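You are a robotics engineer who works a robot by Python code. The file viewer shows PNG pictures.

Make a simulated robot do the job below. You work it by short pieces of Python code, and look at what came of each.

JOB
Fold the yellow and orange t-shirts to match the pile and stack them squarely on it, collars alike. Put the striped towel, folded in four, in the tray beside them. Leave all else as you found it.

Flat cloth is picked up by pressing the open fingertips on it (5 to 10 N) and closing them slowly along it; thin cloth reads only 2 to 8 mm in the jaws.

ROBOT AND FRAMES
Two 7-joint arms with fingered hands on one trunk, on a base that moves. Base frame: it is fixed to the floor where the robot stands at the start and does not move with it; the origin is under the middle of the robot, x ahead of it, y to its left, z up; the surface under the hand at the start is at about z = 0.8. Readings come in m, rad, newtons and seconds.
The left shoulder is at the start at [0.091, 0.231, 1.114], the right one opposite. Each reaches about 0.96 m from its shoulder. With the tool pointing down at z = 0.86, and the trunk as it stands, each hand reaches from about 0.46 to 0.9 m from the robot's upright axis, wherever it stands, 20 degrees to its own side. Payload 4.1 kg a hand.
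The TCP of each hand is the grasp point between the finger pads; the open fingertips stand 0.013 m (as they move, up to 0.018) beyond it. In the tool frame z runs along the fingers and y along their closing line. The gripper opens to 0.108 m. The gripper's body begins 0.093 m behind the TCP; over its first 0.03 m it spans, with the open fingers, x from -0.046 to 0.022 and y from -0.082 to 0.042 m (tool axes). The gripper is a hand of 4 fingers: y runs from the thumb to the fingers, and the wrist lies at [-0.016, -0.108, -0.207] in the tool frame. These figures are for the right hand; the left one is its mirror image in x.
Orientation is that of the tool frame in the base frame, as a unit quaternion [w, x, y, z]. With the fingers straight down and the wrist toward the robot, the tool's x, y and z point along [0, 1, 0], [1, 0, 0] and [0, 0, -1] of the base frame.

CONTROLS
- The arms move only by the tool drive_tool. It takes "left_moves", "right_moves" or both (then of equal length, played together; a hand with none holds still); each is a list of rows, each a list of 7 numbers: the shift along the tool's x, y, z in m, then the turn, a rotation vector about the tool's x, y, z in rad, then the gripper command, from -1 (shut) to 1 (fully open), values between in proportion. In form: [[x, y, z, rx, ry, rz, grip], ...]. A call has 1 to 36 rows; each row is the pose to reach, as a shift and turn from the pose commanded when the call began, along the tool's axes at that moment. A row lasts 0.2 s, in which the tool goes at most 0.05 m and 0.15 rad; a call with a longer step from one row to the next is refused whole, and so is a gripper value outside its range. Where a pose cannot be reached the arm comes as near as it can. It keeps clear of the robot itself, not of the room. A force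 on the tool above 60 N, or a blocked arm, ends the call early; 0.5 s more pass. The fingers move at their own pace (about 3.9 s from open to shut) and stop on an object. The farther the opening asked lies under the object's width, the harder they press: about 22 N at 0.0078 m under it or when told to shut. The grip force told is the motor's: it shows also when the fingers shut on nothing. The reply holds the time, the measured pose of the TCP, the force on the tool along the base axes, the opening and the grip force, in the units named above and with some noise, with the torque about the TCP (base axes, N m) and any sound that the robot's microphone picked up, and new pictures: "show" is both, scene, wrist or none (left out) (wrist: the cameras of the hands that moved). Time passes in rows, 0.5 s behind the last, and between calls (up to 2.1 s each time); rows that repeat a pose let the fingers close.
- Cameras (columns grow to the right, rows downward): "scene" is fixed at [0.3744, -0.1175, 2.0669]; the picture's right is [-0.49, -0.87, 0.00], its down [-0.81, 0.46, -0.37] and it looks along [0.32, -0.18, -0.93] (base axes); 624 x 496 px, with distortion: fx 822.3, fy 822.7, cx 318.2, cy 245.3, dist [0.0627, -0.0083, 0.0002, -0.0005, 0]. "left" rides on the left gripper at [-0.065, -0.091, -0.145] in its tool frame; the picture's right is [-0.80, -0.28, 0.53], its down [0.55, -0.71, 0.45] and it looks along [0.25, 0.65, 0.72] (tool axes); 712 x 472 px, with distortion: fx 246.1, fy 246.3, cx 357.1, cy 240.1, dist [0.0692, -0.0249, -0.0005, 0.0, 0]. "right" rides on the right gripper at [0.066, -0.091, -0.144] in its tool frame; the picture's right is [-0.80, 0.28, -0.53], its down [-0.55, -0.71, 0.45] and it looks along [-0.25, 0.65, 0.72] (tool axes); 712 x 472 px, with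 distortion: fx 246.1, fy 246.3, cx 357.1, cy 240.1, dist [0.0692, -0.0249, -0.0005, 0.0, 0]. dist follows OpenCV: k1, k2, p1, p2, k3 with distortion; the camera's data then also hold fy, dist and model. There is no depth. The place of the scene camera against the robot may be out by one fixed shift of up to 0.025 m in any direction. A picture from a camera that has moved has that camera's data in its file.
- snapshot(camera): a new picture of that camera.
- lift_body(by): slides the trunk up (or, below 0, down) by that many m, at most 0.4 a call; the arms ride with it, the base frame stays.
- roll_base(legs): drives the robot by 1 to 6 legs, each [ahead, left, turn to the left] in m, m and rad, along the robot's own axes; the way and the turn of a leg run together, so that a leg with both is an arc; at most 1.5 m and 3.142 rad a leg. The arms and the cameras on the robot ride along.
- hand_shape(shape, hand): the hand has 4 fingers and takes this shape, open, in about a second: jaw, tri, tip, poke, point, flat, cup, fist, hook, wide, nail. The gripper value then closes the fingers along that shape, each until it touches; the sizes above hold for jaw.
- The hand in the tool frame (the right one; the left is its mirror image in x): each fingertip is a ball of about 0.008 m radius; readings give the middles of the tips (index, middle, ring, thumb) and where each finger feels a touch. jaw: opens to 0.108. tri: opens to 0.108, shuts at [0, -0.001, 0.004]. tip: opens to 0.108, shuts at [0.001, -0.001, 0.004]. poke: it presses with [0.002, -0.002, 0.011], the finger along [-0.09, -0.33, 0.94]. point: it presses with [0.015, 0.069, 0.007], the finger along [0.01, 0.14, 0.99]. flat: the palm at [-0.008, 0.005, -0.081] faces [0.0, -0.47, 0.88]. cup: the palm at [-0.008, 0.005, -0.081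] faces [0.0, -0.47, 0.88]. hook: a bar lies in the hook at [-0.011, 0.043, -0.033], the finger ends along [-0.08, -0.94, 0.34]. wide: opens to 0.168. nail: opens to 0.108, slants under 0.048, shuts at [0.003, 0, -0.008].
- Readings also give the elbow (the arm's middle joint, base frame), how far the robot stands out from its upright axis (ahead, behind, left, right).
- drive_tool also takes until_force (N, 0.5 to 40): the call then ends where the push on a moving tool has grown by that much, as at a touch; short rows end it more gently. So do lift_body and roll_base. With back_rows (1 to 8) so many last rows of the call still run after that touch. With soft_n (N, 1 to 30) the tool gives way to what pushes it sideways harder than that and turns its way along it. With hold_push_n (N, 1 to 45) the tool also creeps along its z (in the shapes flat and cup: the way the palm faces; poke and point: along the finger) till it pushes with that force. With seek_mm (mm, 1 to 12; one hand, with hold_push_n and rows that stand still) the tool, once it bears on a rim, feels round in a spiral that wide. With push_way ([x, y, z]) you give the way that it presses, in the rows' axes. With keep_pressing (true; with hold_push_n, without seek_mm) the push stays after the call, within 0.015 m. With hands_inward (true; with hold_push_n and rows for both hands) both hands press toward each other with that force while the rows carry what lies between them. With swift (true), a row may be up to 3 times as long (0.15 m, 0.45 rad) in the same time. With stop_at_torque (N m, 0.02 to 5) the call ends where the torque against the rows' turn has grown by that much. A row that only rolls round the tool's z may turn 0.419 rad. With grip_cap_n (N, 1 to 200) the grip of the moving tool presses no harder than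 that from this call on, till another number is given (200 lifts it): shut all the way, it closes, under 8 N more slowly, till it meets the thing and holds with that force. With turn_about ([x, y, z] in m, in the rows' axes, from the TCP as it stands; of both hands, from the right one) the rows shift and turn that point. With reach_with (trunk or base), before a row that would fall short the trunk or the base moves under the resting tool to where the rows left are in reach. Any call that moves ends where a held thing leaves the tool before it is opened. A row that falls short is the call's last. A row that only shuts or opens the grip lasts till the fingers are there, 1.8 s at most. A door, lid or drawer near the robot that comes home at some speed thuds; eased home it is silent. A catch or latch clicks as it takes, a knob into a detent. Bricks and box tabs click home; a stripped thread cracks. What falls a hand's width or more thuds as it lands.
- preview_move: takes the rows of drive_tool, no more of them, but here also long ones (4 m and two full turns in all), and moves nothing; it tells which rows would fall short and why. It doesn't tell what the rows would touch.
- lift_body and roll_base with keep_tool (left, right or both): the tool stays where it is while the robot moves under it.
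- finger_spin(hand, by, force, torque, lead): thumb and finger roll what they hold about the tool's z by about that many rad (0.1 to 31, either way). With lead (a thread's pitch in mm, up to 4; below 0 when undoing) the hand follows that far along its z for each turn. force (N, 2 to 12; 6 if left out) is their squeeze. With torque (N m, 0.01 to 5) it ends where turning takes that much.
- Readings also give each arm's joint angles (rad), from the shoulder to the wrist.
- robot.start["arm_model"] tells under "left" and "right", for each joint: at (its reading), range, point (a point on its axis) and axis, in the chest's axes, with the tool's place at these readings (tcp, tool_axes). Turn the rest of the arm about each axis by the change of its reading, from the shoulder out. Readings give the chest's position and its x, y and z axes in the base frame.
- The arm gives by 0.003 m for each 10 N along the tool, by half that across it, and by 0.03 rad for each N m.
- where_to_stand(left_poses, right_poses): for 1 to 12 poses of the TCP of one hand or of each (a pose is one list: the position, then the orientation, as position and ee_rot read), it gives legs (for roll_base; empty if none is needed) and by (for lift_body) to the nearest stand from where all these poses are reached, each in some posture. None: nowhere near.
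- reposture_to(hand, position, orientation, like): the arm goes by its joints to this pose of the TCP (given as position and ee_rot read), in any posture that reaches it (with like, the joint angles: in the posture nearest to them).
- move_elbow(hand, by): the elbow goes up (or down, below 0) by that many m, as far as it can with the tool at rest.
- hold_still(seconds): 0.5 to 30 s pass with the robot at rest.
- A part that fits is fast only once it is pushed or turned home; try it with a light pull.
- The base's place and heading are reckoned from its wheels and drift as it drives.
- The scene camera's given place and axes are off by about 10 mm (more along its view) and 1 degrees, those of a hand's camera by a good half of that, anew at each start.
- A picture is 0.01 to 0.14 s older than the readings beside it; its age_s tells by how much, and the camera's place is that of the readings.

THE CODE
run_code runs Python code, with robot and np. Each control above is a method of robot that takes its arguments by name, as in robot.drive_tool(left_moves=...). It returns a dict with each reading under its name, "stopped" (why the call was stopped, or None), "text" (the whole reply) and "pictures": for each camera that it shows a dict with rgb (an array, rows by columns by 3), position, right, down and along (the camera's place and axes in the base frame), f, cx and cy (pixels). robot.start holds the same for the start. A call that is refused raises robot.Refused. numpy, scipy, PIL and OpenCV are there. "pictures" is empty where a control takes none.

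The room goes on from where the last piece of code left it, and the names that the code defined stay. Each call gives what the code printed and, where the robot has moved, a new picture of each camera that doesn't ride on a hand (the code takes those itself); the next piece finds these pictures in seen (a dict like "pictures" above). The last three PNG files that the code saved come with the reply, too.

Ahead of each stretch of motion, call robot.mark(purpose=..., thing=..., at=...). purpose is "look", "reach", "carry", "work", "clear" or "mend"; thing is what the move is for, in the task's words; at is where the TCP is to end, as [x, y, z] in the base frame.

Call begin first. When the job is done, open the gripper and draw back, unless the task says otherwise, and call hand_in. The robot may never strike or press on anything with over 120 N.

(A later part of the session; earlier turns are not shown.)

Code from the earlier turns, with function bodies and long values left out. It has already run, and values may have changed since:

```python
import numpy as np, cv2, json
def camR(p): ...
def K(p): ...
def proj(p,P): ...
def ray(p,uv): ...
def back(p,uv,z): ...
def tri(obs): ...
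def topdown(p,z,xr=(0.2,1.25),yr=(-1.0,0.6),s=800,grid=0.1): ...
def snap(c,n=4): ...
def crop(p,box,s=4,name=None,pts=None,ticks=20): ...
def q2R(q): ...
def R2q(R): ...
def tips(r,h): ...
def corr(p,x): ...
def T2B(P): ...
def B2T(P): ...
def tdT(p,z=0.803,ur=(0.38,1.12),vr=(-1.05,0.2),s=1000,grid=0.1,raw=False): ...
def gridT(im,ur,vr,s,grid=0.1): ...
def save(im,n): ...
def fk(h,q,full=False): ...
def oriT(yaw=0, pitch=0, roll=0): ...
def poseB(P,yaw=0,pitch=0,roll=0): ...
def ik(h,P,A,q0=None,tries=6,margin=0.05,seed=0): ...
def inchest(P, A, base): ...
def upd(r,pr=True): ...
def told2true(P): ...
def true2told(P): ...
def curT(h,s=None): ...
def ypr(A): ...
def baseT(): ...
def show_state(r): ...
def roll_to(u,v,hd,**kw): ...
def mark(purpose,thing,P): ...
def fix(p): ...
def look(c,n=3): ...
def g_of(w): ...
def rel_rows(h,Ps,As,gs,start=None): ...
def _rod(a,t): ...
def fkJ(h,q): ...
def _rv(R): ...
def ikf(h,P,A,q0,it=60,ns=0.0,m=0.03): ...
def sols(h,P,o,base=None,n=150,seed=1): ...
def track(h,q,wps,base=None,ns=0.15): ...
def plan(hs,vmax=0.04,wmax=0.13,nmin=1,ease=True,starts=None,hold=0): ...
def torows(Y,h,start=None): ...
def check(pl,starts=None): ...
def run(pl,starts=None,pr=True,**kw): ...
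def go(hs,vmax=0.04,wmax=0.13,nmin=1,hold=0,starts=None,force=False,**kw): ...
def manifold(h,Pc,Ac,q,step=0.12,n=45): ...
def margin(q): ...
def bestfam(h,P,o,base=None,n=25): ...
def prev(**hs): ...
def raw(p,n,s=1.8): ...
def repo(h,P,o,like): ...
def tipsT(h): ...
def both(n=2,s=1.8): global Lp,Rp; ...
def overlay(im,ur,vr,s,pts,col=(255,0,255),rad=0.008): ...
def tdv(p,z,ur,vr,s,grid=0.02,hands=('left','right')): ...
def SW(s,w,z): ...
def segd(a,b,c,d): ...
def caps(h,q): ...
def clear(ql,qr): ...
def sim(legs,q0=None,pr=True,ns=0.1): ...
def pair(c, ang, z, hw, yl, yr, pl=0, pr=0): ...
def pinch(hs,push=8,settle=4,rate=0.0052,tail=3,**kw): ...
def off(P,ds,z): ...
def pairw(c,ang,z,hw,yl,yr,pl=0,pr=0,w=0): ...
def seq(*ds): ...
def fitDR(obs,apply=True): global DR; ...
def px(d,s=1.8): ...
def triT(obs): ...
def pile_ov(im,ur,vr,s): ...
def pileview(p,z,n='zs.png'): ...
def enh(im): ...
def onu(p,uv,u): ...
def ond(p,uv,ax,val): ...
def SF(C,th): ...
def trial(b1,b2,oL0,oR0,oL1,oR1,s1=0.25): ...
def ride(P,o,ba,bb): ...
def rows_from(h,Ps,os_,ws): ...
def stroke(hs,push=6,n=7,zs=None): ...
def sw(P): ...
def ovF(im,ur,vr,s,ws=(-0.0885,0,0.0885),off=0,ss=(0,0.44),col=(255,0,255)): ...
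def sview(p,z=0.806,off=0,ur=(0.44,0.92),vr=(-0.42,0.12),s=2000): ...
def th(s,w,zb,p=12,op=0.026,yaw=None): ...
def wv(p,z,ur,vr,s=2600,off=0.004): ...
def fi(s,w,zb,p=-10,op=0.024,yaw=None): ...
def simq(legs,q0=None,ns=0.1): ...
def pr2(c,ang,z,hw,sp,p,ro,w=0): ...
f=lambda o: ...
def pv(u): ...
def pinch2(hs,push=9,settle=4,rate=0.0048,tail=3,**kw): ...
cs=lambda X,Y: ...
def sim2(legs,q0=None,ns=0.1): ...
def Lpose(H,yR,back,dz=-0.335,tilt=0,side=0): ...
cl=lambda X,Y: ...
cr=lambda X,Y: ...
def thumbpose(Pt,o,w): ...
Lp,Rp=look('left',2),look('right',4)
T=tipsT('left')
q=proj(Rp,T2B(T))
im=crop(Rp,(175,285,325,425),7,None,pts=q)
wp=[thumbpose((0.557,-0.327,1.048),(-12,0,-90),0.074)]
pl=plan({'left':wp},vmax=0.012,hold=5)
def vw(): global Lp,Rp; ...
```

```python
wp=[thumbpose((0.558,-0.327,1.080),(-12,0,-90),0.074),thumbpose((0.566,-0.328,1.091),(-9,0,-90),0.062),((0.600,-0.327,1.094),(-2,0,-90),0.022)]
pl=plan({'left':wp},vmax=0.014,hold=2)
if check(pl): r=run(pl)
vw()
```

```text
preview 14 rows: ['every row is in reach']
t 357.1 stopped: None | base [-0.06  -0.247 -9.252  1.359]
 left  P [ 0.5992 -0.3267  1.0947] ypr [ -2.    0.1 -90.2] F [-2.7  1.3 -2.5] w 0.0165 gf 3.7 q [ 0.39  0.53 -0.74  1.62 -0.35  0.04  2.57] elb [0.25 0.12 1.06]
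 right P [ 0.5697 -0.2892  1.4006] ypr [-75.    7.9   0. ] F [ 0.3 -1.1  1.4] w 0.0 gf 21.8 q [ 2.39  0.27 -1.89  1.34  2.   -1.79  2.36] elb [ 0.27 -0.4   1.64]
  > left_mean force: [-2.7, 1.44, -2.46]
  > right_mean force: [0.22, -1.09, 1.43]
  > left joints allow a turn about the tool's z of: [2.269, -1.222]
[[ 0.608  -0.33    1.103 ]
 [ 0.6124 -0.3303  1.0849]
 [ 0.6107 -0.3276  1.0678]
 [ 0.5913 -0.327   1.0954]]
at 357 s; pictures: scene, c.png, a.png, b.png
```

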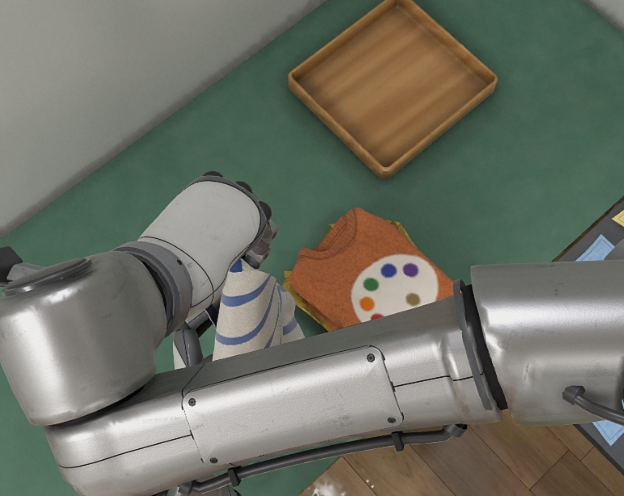

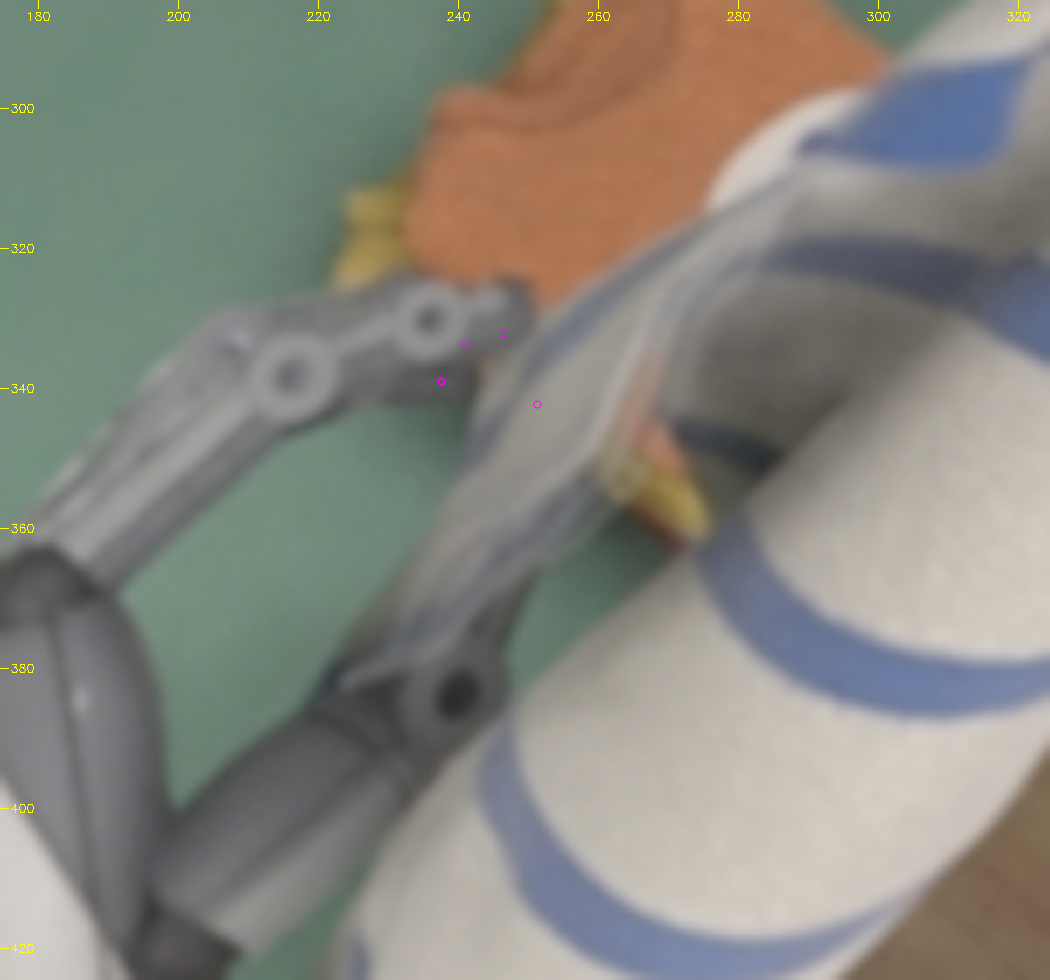

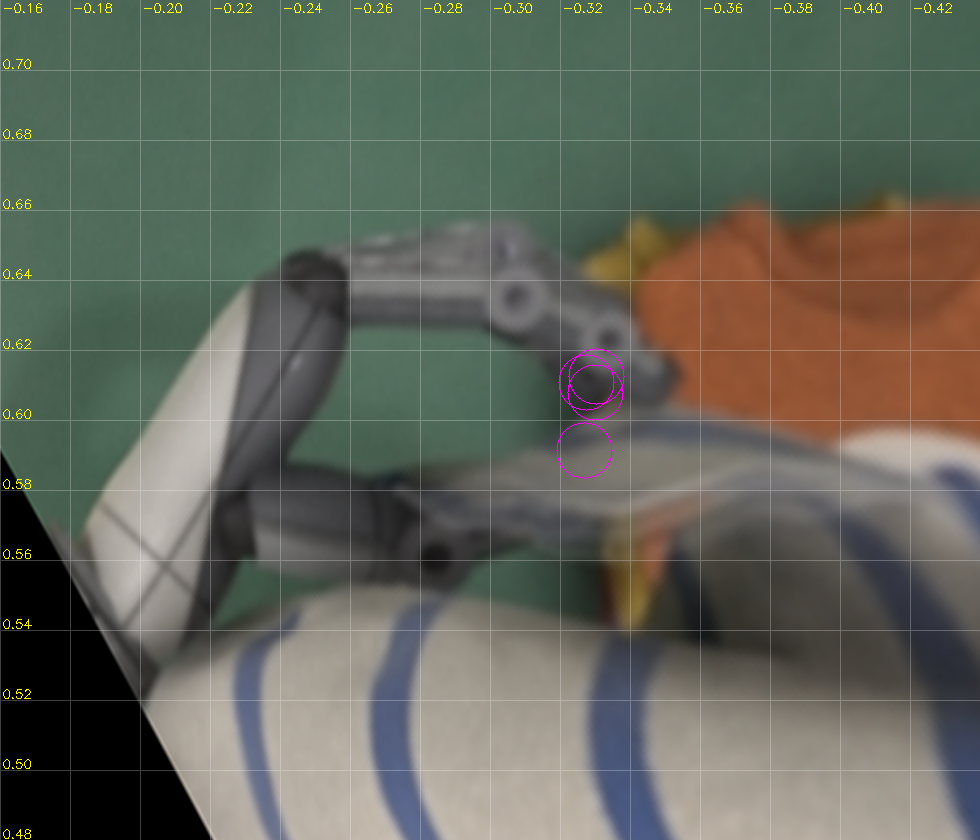

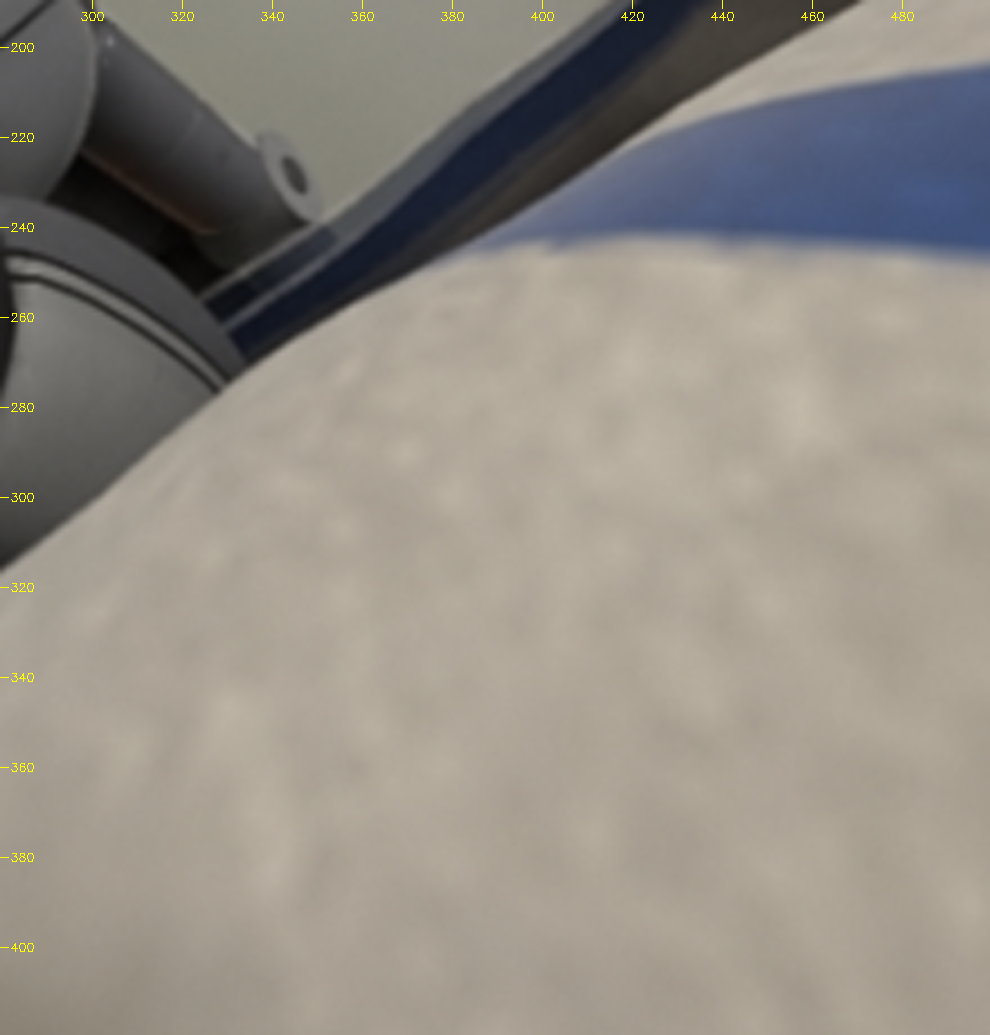

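```python
P=curT('left')[0]
pl=plan({'left':[((0.600,-0.320,1.097),(-2,0,-90),0.0)]},vmax=0.014,hold=4)
r=run(pl)
vw()
```

```text
t 360.7 stopped: None | base [-0.06  -0.247 -9.252  1.359]
 left  P [ 0.5999 -0.3207  1.0965] ypr [ -2.    0.1 -90.2] F [-3.   0.9 -2.4] w 0.001 gf 22.2 q [ 0.39  0.54 -0.74  1.63 -0.35  0.04  2.58] elb [0.25 0.12 1.06]
 right P [ 0.5697 -0.2893  1.4006] ypr [-75.    7.9   0. ] F [ 0.1 -1.   1.3] w 0.0 gf 22.2 q [ 2.39  0.27 -1.89  1.34  2.   -1.79  2.36] elb [ 0.27 -0.4   1.64]
  > left_mean force: [-3.0, 0.86, -2.38]
  > right_mean force: [0.25, -1.13, 1.43]
  > left joints allow a turn about the tool's z of: [5.934, -1.222]
[[ 0.6087 -0.3266  1.1066]
 [ 0.6074 -0.3242  1.0867]
 [ 0.6039 -0.3204  1.0687]
 [ 0.598  -0.3211  1.0988]]
at 361 s; pictures: scene, c.png, a.png, b.png
```

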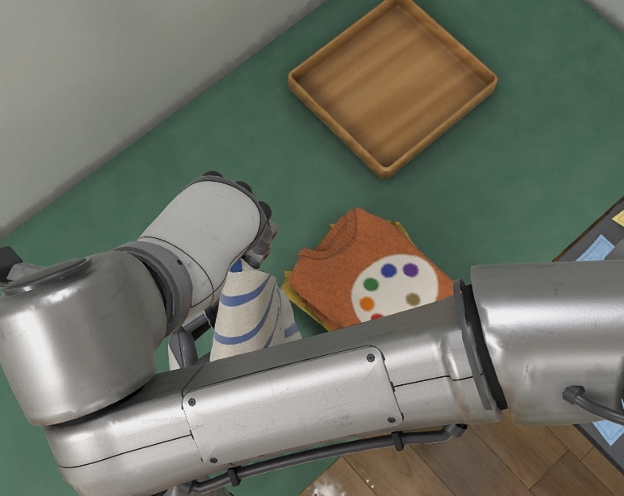

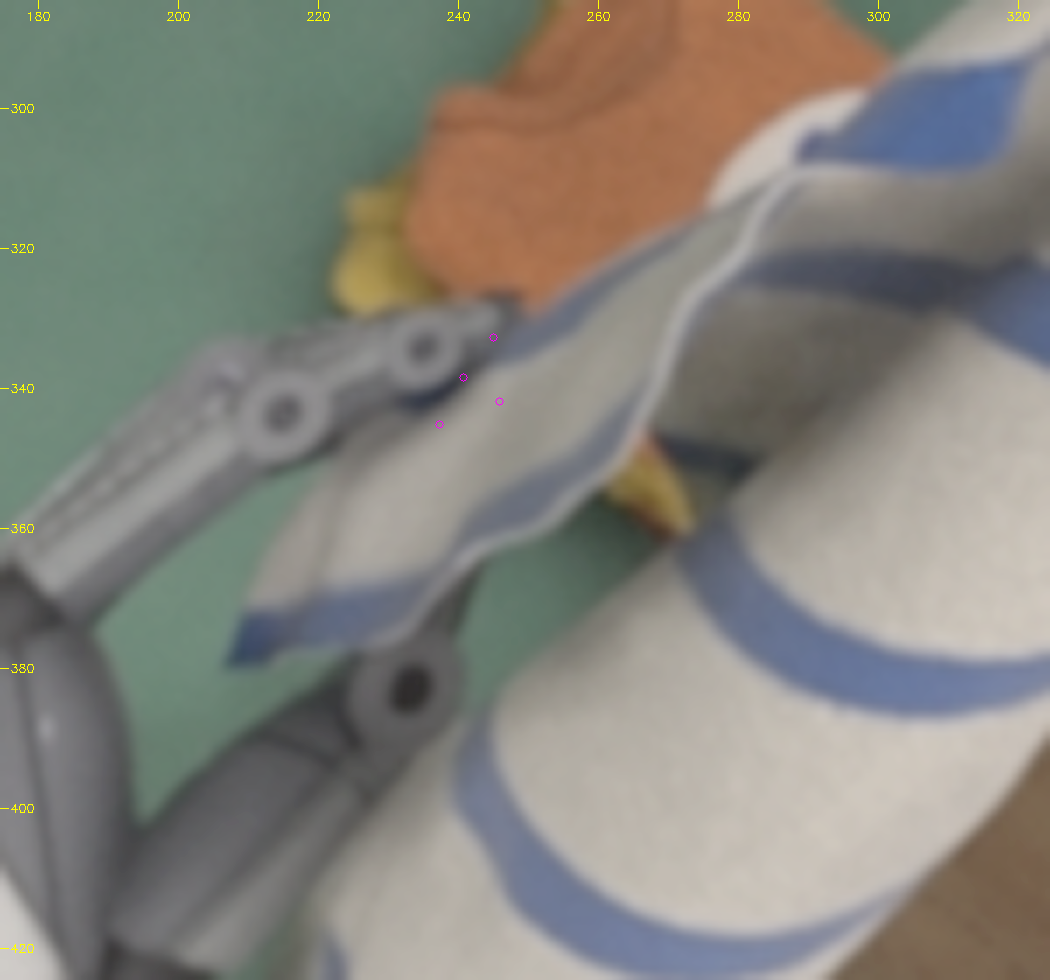

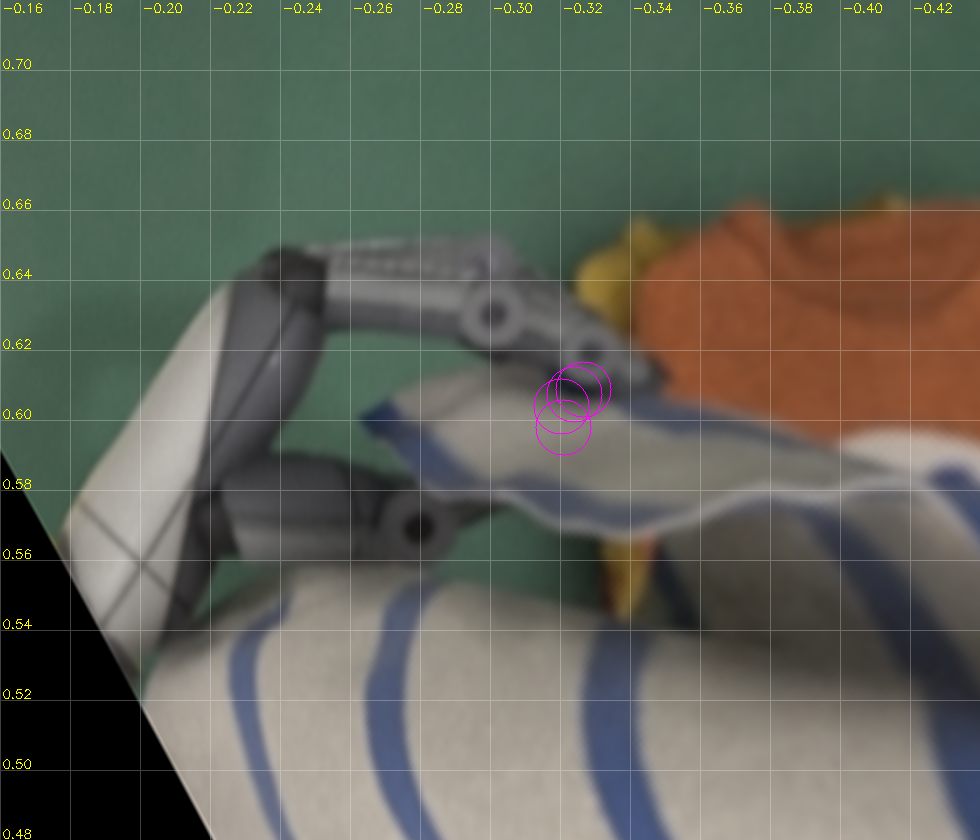

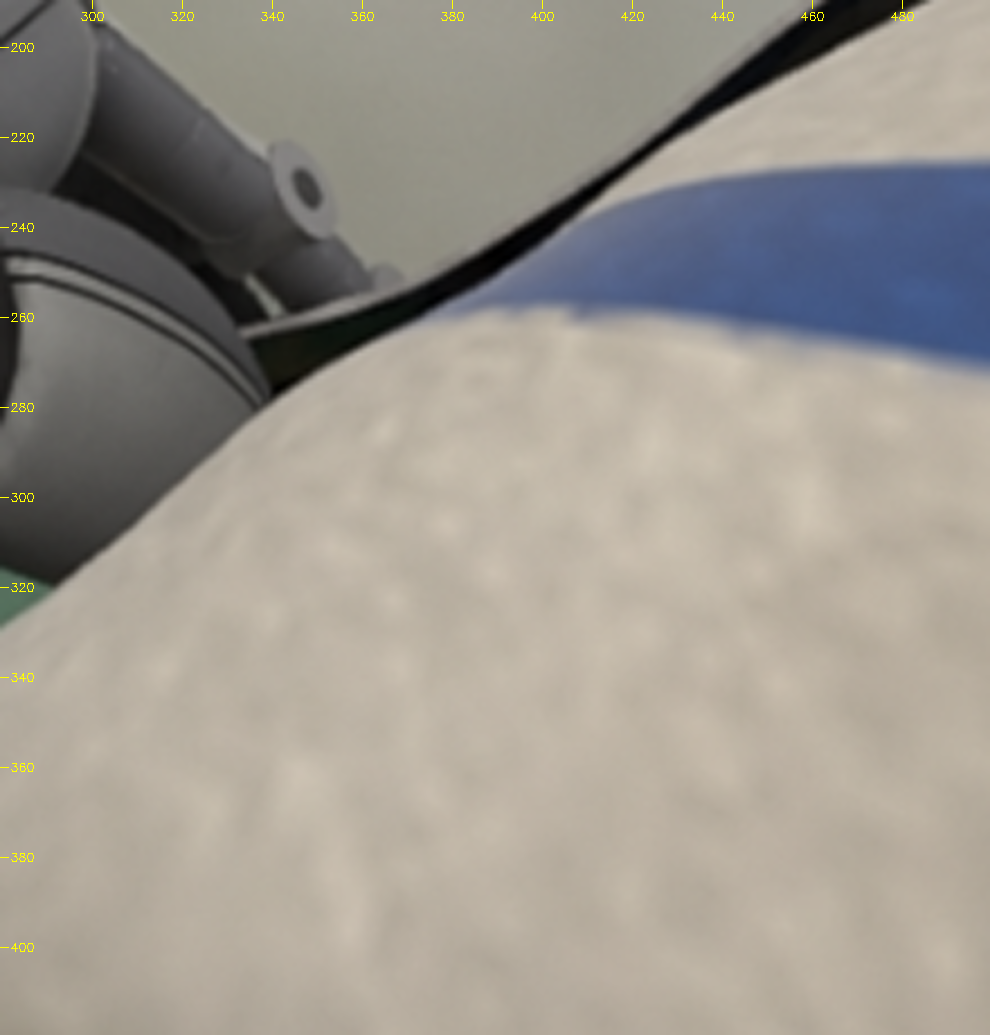

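```python
b=list(baseT())
RW=[((0.57,-0.295,1.375),(-58,7,3),0),((0.565,-0.30,1.30),(-25,5,12),0),((0.555,-0.295,1.20),(15,2,22),0)]
LW=[((0.60,-0.20,1.10),(12,0,-72),0),((0.585,-0.08,1.11),(12,0,-45),0),((0.555,0.0,1.195),(0,0,-6),0)]
sim2([(b,{'left':l,'right':r_}) for l,r_ in zip(LW,RW)])
pl=plan({'left':LW,'right':RW},vmax=0.028,wmax=0.11,hold=2)
print(np.round(np.linalg.norm(pl['left'][:,:3]-pl['right'][:,:3],axis=1),3))
check(pl)
```

```text
l e0.000 m0.56 [ 0.3  0.9 -0.7  2.  -0.1 -0.4  2.3] el[0.23 0.22 1.12] | r e0.000 m0.45 [ 2.4  0.4 -1.9  1.6  1.8 -1.6  2.3] el[ 0.27 -0.46  1.65] | clr 0.22
 l e0.000 m0.34 [ 0.5  1.3 -0.9  2.2  0.4 -0.6  2.1] el[0.23 0.31 1.28] | r e0.000 m0.47 [ 2.1  0.7 -1.8  2.   1.2 -1.2  2.2] el[ 0.29 -0.6   1.6 ] | clr 0.22
 l e0.000 m0.16 [ 1.   1.6 -1.1  2.4  1.  -1.1  1.4] el[0.24 0.31 1.42] | r e0.000 m0.49 [ 1.7  0.9 -1.7  2.   1.  -0.6  1.6] el[ 0.3  -0.7   1.46] | clr 0.22
[0.303 0.299 0.296 0.294 0.293 0.292 0.291 0.291 0.291 0.291 0.291 0.291 0.29  0.289 0.289 0.289 0.29  0.292 0.295 0.295 0.295]
preview 21 rows: ['every row is in reach']
at 361 s; pictures: scene
```

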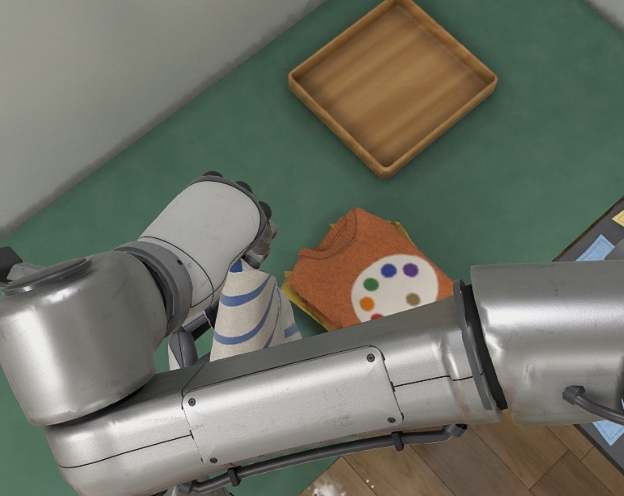

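```python
RW=[((0.57,-0.295,1.37),(-58,7,3),0),((0.565,-0.295,1.285),(-25,5,12),0),((0.555,-0.285,1.15),(15,2,22),0)]
LW=[((0.60,-0.195,1.097),(12,0,-72),0),((0.585,-0.07,1.10),(12,0,-45),0),((0.555,0.010,1.147),(0,0,-6),0)]
pl=plan({'left':LW,'right':RW},vmax=0.026,wmax=0.105,hold=3)
print(np.round(np.linalg.norm(pl['left'][:,:3]-pl['right'][:,:3],axis=1),3))
mark('work','striped towel',RW[-1][0])
if check(pl): r=run(pl)
both(2)
```

```text
[0.303 0.3   0.297 0.294 0.293 0.292 0.292 0.291 0.291 0.291 0.291 0.292 0.292 0.291 0.291 0.29  0.29  0.291 0.293 0.295 0.295 0.295 0.295]
preview 23 rows: ['every row is in reach']
t 365.9 stopped: None | base [-0.06  -0.247 -9.252  1.36 ]
 left  P [0.5555 0.0102 1.1493] ypr [-0.3 -0.1 -5.4] F [-1.2  1.   0. ] w 0.0003 gf 22.1 q [ 1.15  1.62 -1.41  2.37  0.79 -0.97  1.53] elb [0.24 0.32 1.44]
 right P [ 0.5535 -0.2858  1.1503] ypr [15.   1.6 22.1] F [-2.3 -1.2  0.7] w 0.0 gf 21.5 q [ 1.78  0.8  -1.99  2.01  0.59 -0.44  2.03] elb [ 0.32 -0.67  1.49]
  > left_mean force: [-1.23, 0.81, 0.05]
  > right_mean force: [-1.13, -0.79, 0.47]
  > left joints allow a turn about the tool's z of: [0.698, -1.571]
  > right joints allow a turn about the tool's z of: [2.793, -6.283]
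at 366 s; pictures: scene, zl.png, zr.png
```

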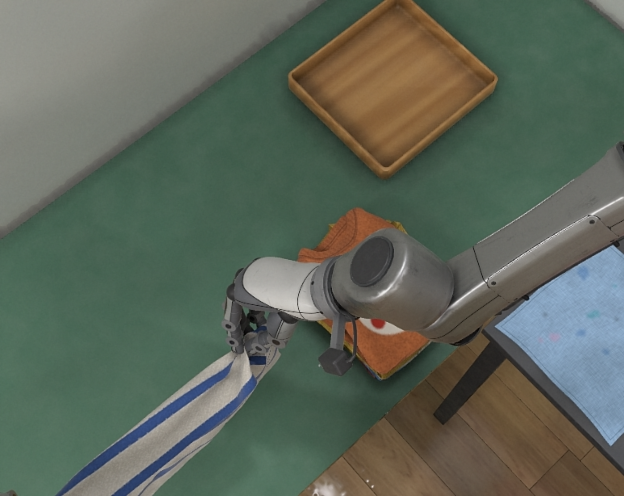

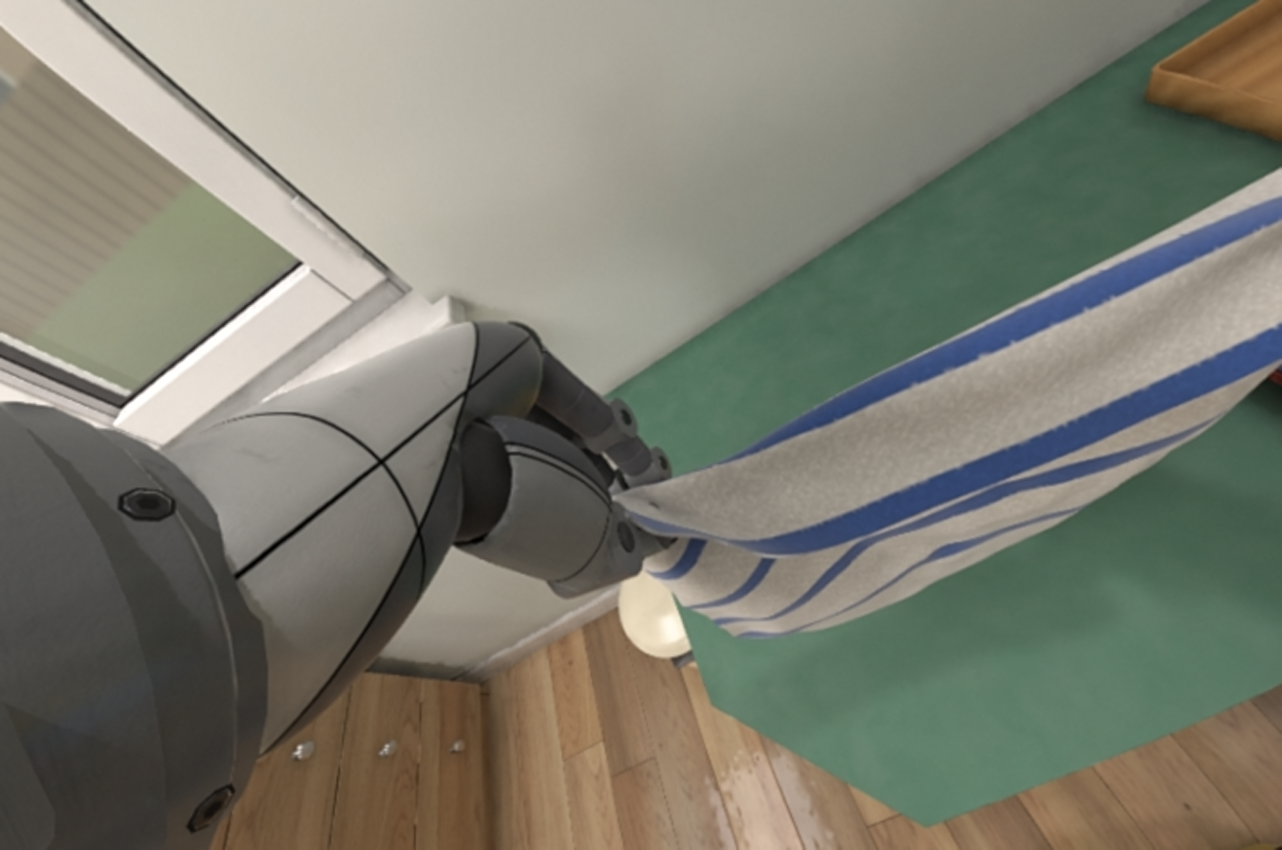

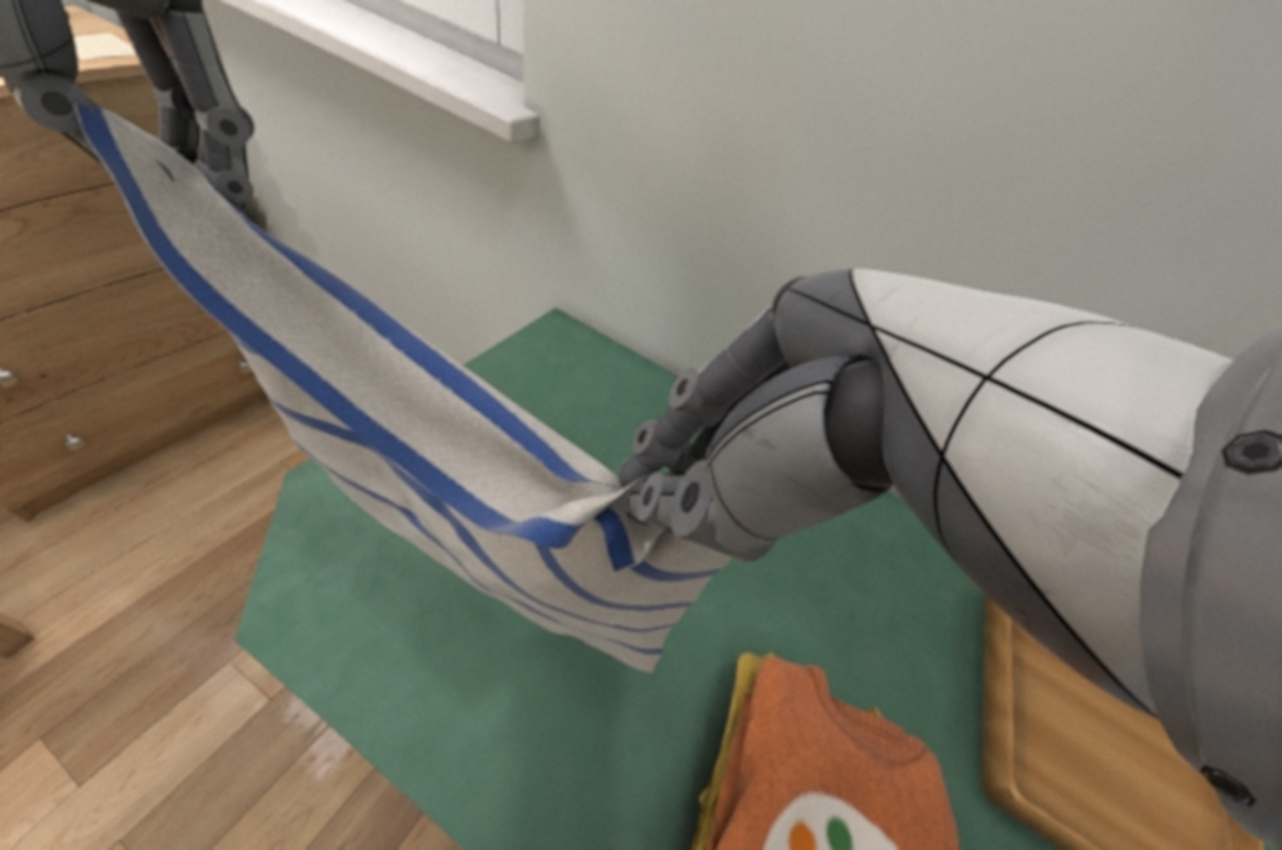

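```python
Lp,Rp=look('left',2),look('right',3); Sp=look('scene',2)
crop(Rp,(130,190,430,390),4,'a.png'); crop(Lp,(330,180,712,380),3.2,'b.png'); crop(Sp,(40,330,300,496),4,'c.png')
b=list(baseT()); b2=[0.11,-0.247,b[2],b[3]]
sim2([(b,{'left':((0.565,0.012,1.06),(0,0,-6)),'right':((0.565,-0.288,1.06),(15,2,22))}),
      (b,{'left':((0.67,0.012,0.93),(0,0,-6)),'right':((0.67,-0.288,0.93),(15,2,22))}),
      (b2,{'left':((0.84,0.012,0.93),(0,0,-6)),'right':((0.84,-0.288,0.93),(15,2,22))}),
      (b2,{'left':((0.72,0.012,0.83),(0,25,-3)),'right':((0.72,-0.288,0.83),(35,5,5))}),
      (b2,{'left':((0.66,0.1,0.98),(0,0,0)),'right':((0.74,-0.14,0.815),(88,0,0))}),
      (b2,{'right':((0.76,-0.2,1.08),(70,0,0))}),
      (b2,{'right':((0.92,-0.80,1.02),(0,15,0))}),
      (b2,{'right':((0.75,-0.80,0.84),(0,25,0))})])
```

```text
l e0.000 m0.30 [ 1.   1.5 -1.4  2.2  0.6 -0.9  1.6] el[0.26 0.3  1.38] | r e0.000 m0.67 [ 1.5  0.7 -1.9  1.8  0.5 -0.5  1.9] el[ 0.33 -0.68  1.38] | clr 0.23
 l e0.000 m0.85 [ 0.8  1.1 -1.4  1.7  0.5 -0.7  1.5] el[0.32 0.24 1.27] | r e0.000 m0.69 [ 1.3  0.4 -1.9  1.2  0.8 -0.2  1.5] el[ 0.35 -0.59  1.28] | clr 0.23
 l e0.000 m0.85 [ 0.8  1.1 -1.4  1.7  0.5 -0.7  1.5] el[0.49 0.24 1.27] | r e0.000 m0.70 [ 1.3  0.4 -1.9  1.2  0.8 -0.2  1.5] el[ 0.52 -0.59  1.28] | clr 0.23
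 l e0.000 m0.88 [ 0.2  1.  -1.   1.6 -0.7 -0.8  2. ] el[0.34 0.26 1.12] | r e0.000 m0.83 [ 1.   0.5 -1.7  1.4  0.3 -0.4  1.3] el[ 0.46 -0.63  1.18] | clr 0.22
 l e0.000 m0.29 [ 0.3  1.5 -1.1  2.2  0.3 -0.8  1.6] el[0.35 0.34 1.34] | r e0.017 m0.03 [ 1.3 -0.1 -2.5  0.5  0.4  0.7  1.4] el[ 0.49 -0.41  1.21] | clr 0.20
 r e0.000 m0.35 [ 1.8  0.3 -2.2  1.3  0.   0.4  1.9] el[ 0.54 -0.52  1.46] | clr 0.24
 r e0.000 m0.54 [ 1.2  0.8 -2.   0.6  0.2  0.3  1.9] el[ 0.45 -0.73  1.3 ] | clr 0.36
 r e0.000 m0.96 [ 0.4  0.8 -0.7  1.  -0.3  0.   1.2] el[ 0.26 -0.75  1.1 ] | clr 0.36
at 367 s; pictures: a.png, b.png, c.png
```

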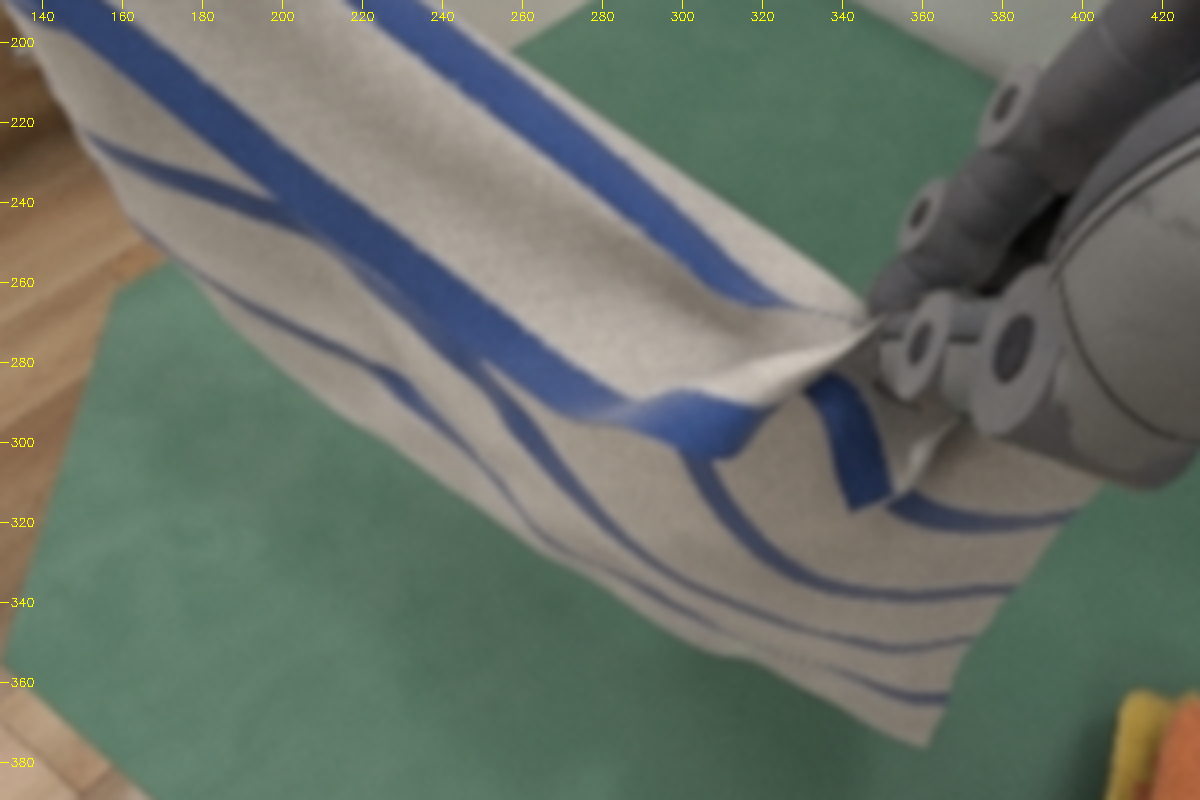

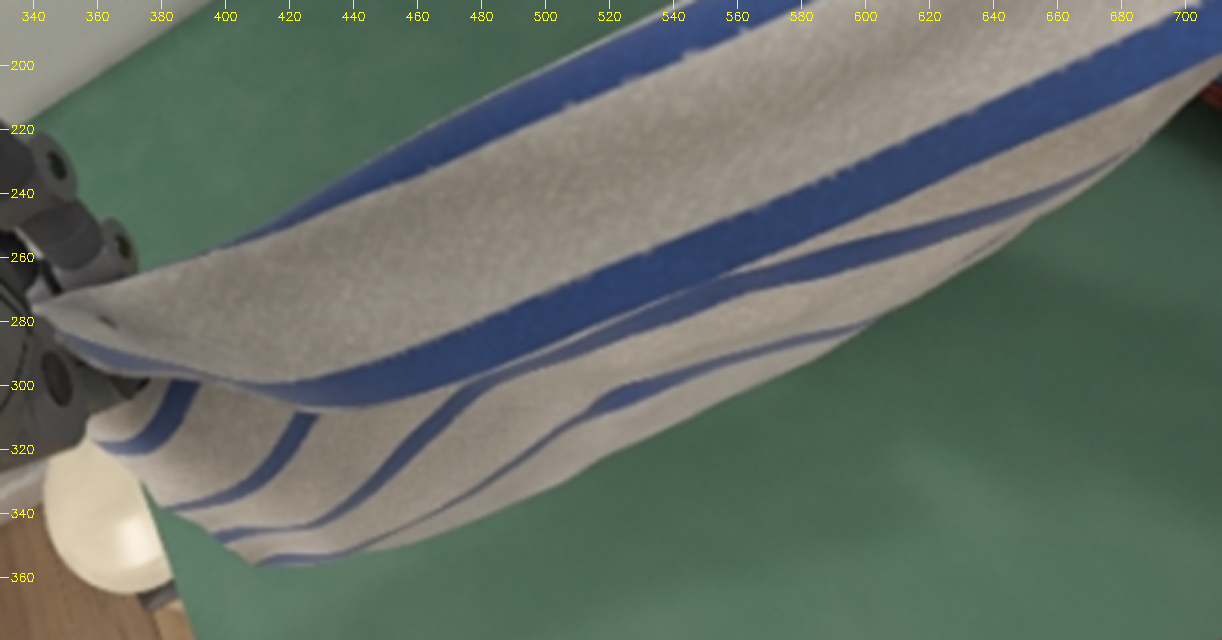

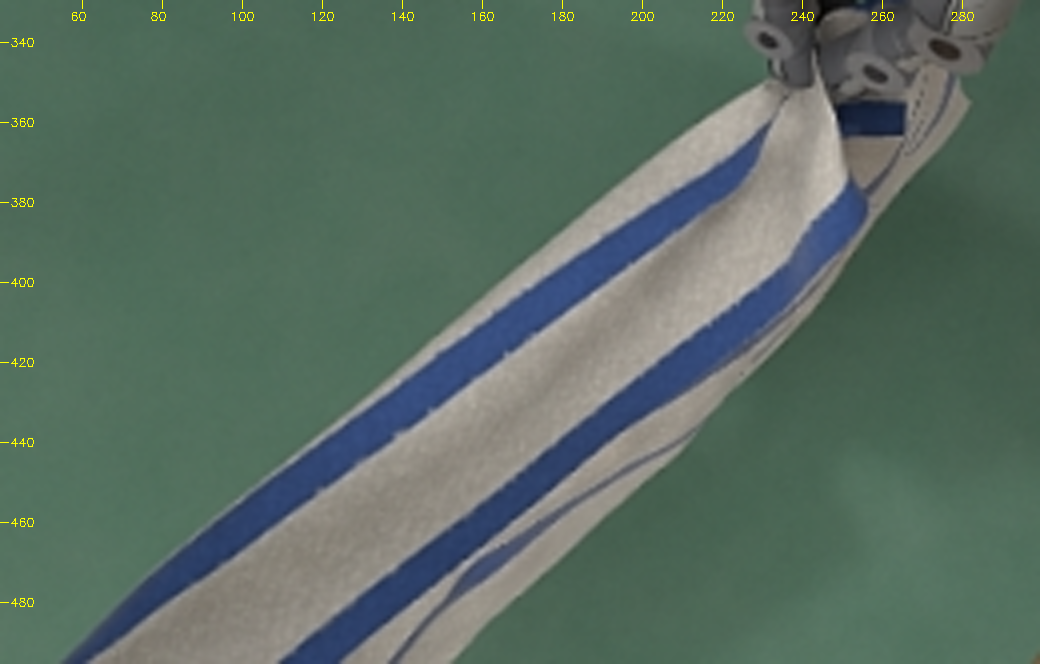

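```python
print(triT([(Rp,(361.3,375.7)),(Sp,(281.7,354))]))
print(triT([(Rp,(224.5,283)),(Lp,(520,304)),(Sp,(154,474))]))
P=curT('right')[0]
mark('work','striped towel',P+[0,0,-0.085])
r=upd(robot.lift_body(by=-0.085))
both(2)
```

```text
(array([ 0.5706, -0.3334,  0.9213]), array([0.0006, 0.0006]))
(array([ 0.5498, -0.1071,  0.9665]), array([0.0022, 0.0007, 0.0017]))
t 368.6 stopped: None | base [-0.06  -0.247 -9.252  1.274]
 left  P [0.5554 0.0101 1.0654] ypr [-0.3  0.1 -5.4] F [-1.   1.7  0. ] w 0.0 gf 21.9 q [ 1.18  1.62 -1.44  2.37  0.79 -0.97  1.54] elb [0.24 0.31 1.35]
 right P [ 0.5533 -0.2854  1.0658] ypr [15.2  1.7 22.1] F [-1.7 -0.5 -0.9] w 0.0 gf 22.3 q [ 1.79  0.8  -2.    2.    0.58 -0.44  2.03] elb [ 0.32 -0.67  1.41]
at 369 s; pictures: scene, zl.png, zr.png
```

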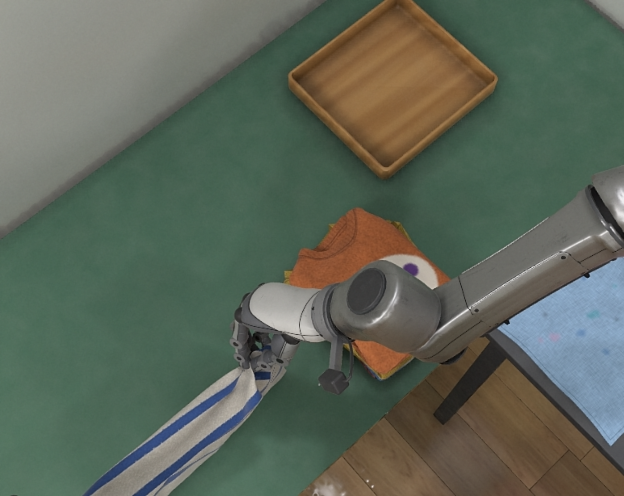

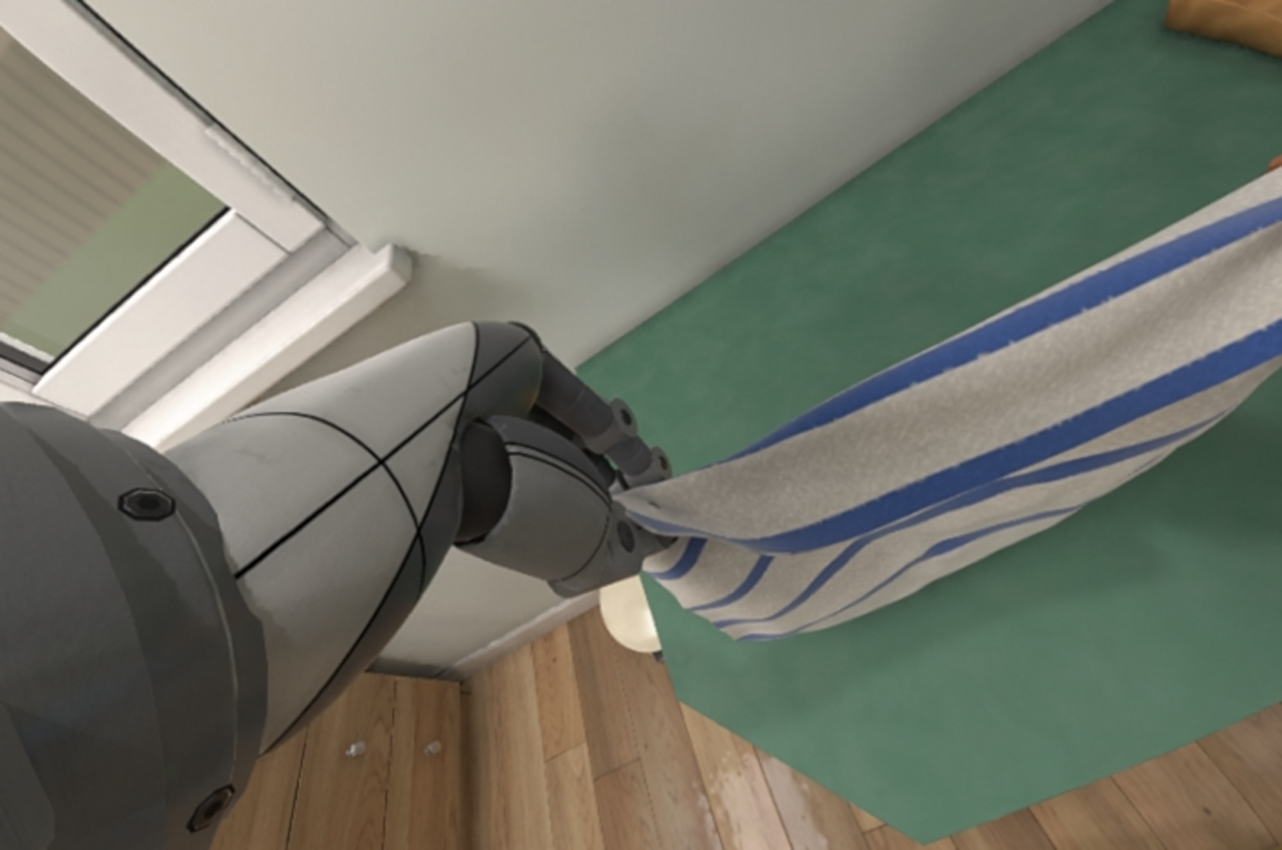

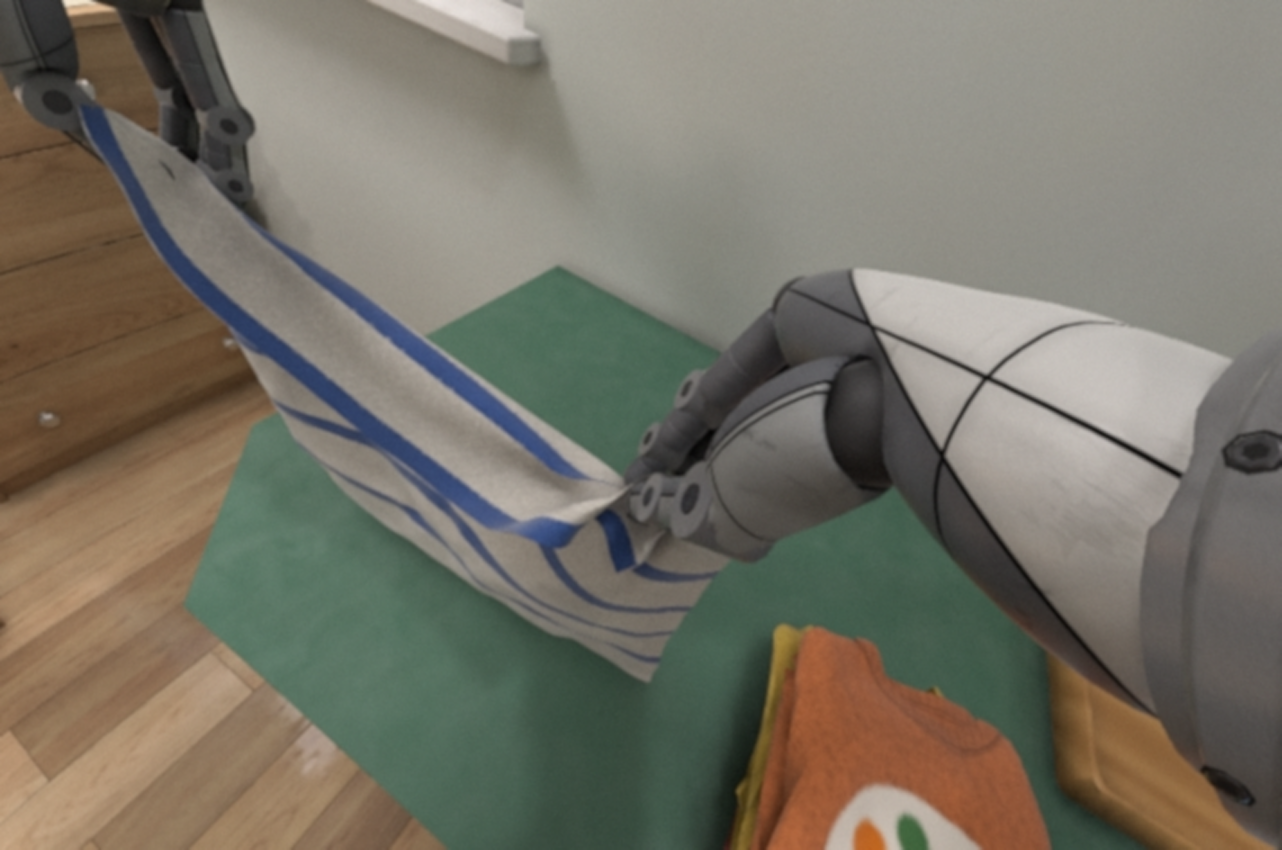

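```python
UZ=[(0.562,1.040),(0.585,1.024),(0.63,1.003),(0.69,0.955),(0.725,0.915)]
RW=[((u,-0.287,z),(15+i*1.5,2,22-i*1.5),0) for i,(u,z) in enumerate(UZ)]
LW=[((u,0.011+0.001*i,z),(0,0,-6),0) for i,(u,z) in enumerate(UZ)]
pl=plan({'left':LW,'right':RW},vmax=0.02,hold=1)
mark('work','striped towel',RW[-1][0])
if check(pl): r=run(pl)
both(2)
```

```text
preview 15 rows: ['every row is in reach']
t 372.4 stopped: None | base [-0.06  -0.247 -9.137  1.274]
 left  P [0.7251 0.015  0.9138] ypr [ 0.1 -0.  -6.2] F [-0.4  0.7  0.6] w 0.0 gf 21.5 q [ 1.08  1.19 -1.52  1.64  0.75 -0.67  1.39] elb [0.34 0.24 1.25]
 right P [ 0.7264 -0.2871  0.9156] ypr [20.8  2.3 16. ] F [-1.4 -1.3  2.6] w 0.0 gf 21.9 q [ 1.65  0.29 -2.36  1.09  0.87  0.1   1.81] elb [ 0.38 -0.52  1.3 ]
  > left joints allow a turn about the tool's z of: [0.349, -2.269]
  > right joints allow a turn about the tool's z of: [1.396, -0.524]
at 373 s; pictures: scene, zl.png, zr.png
```

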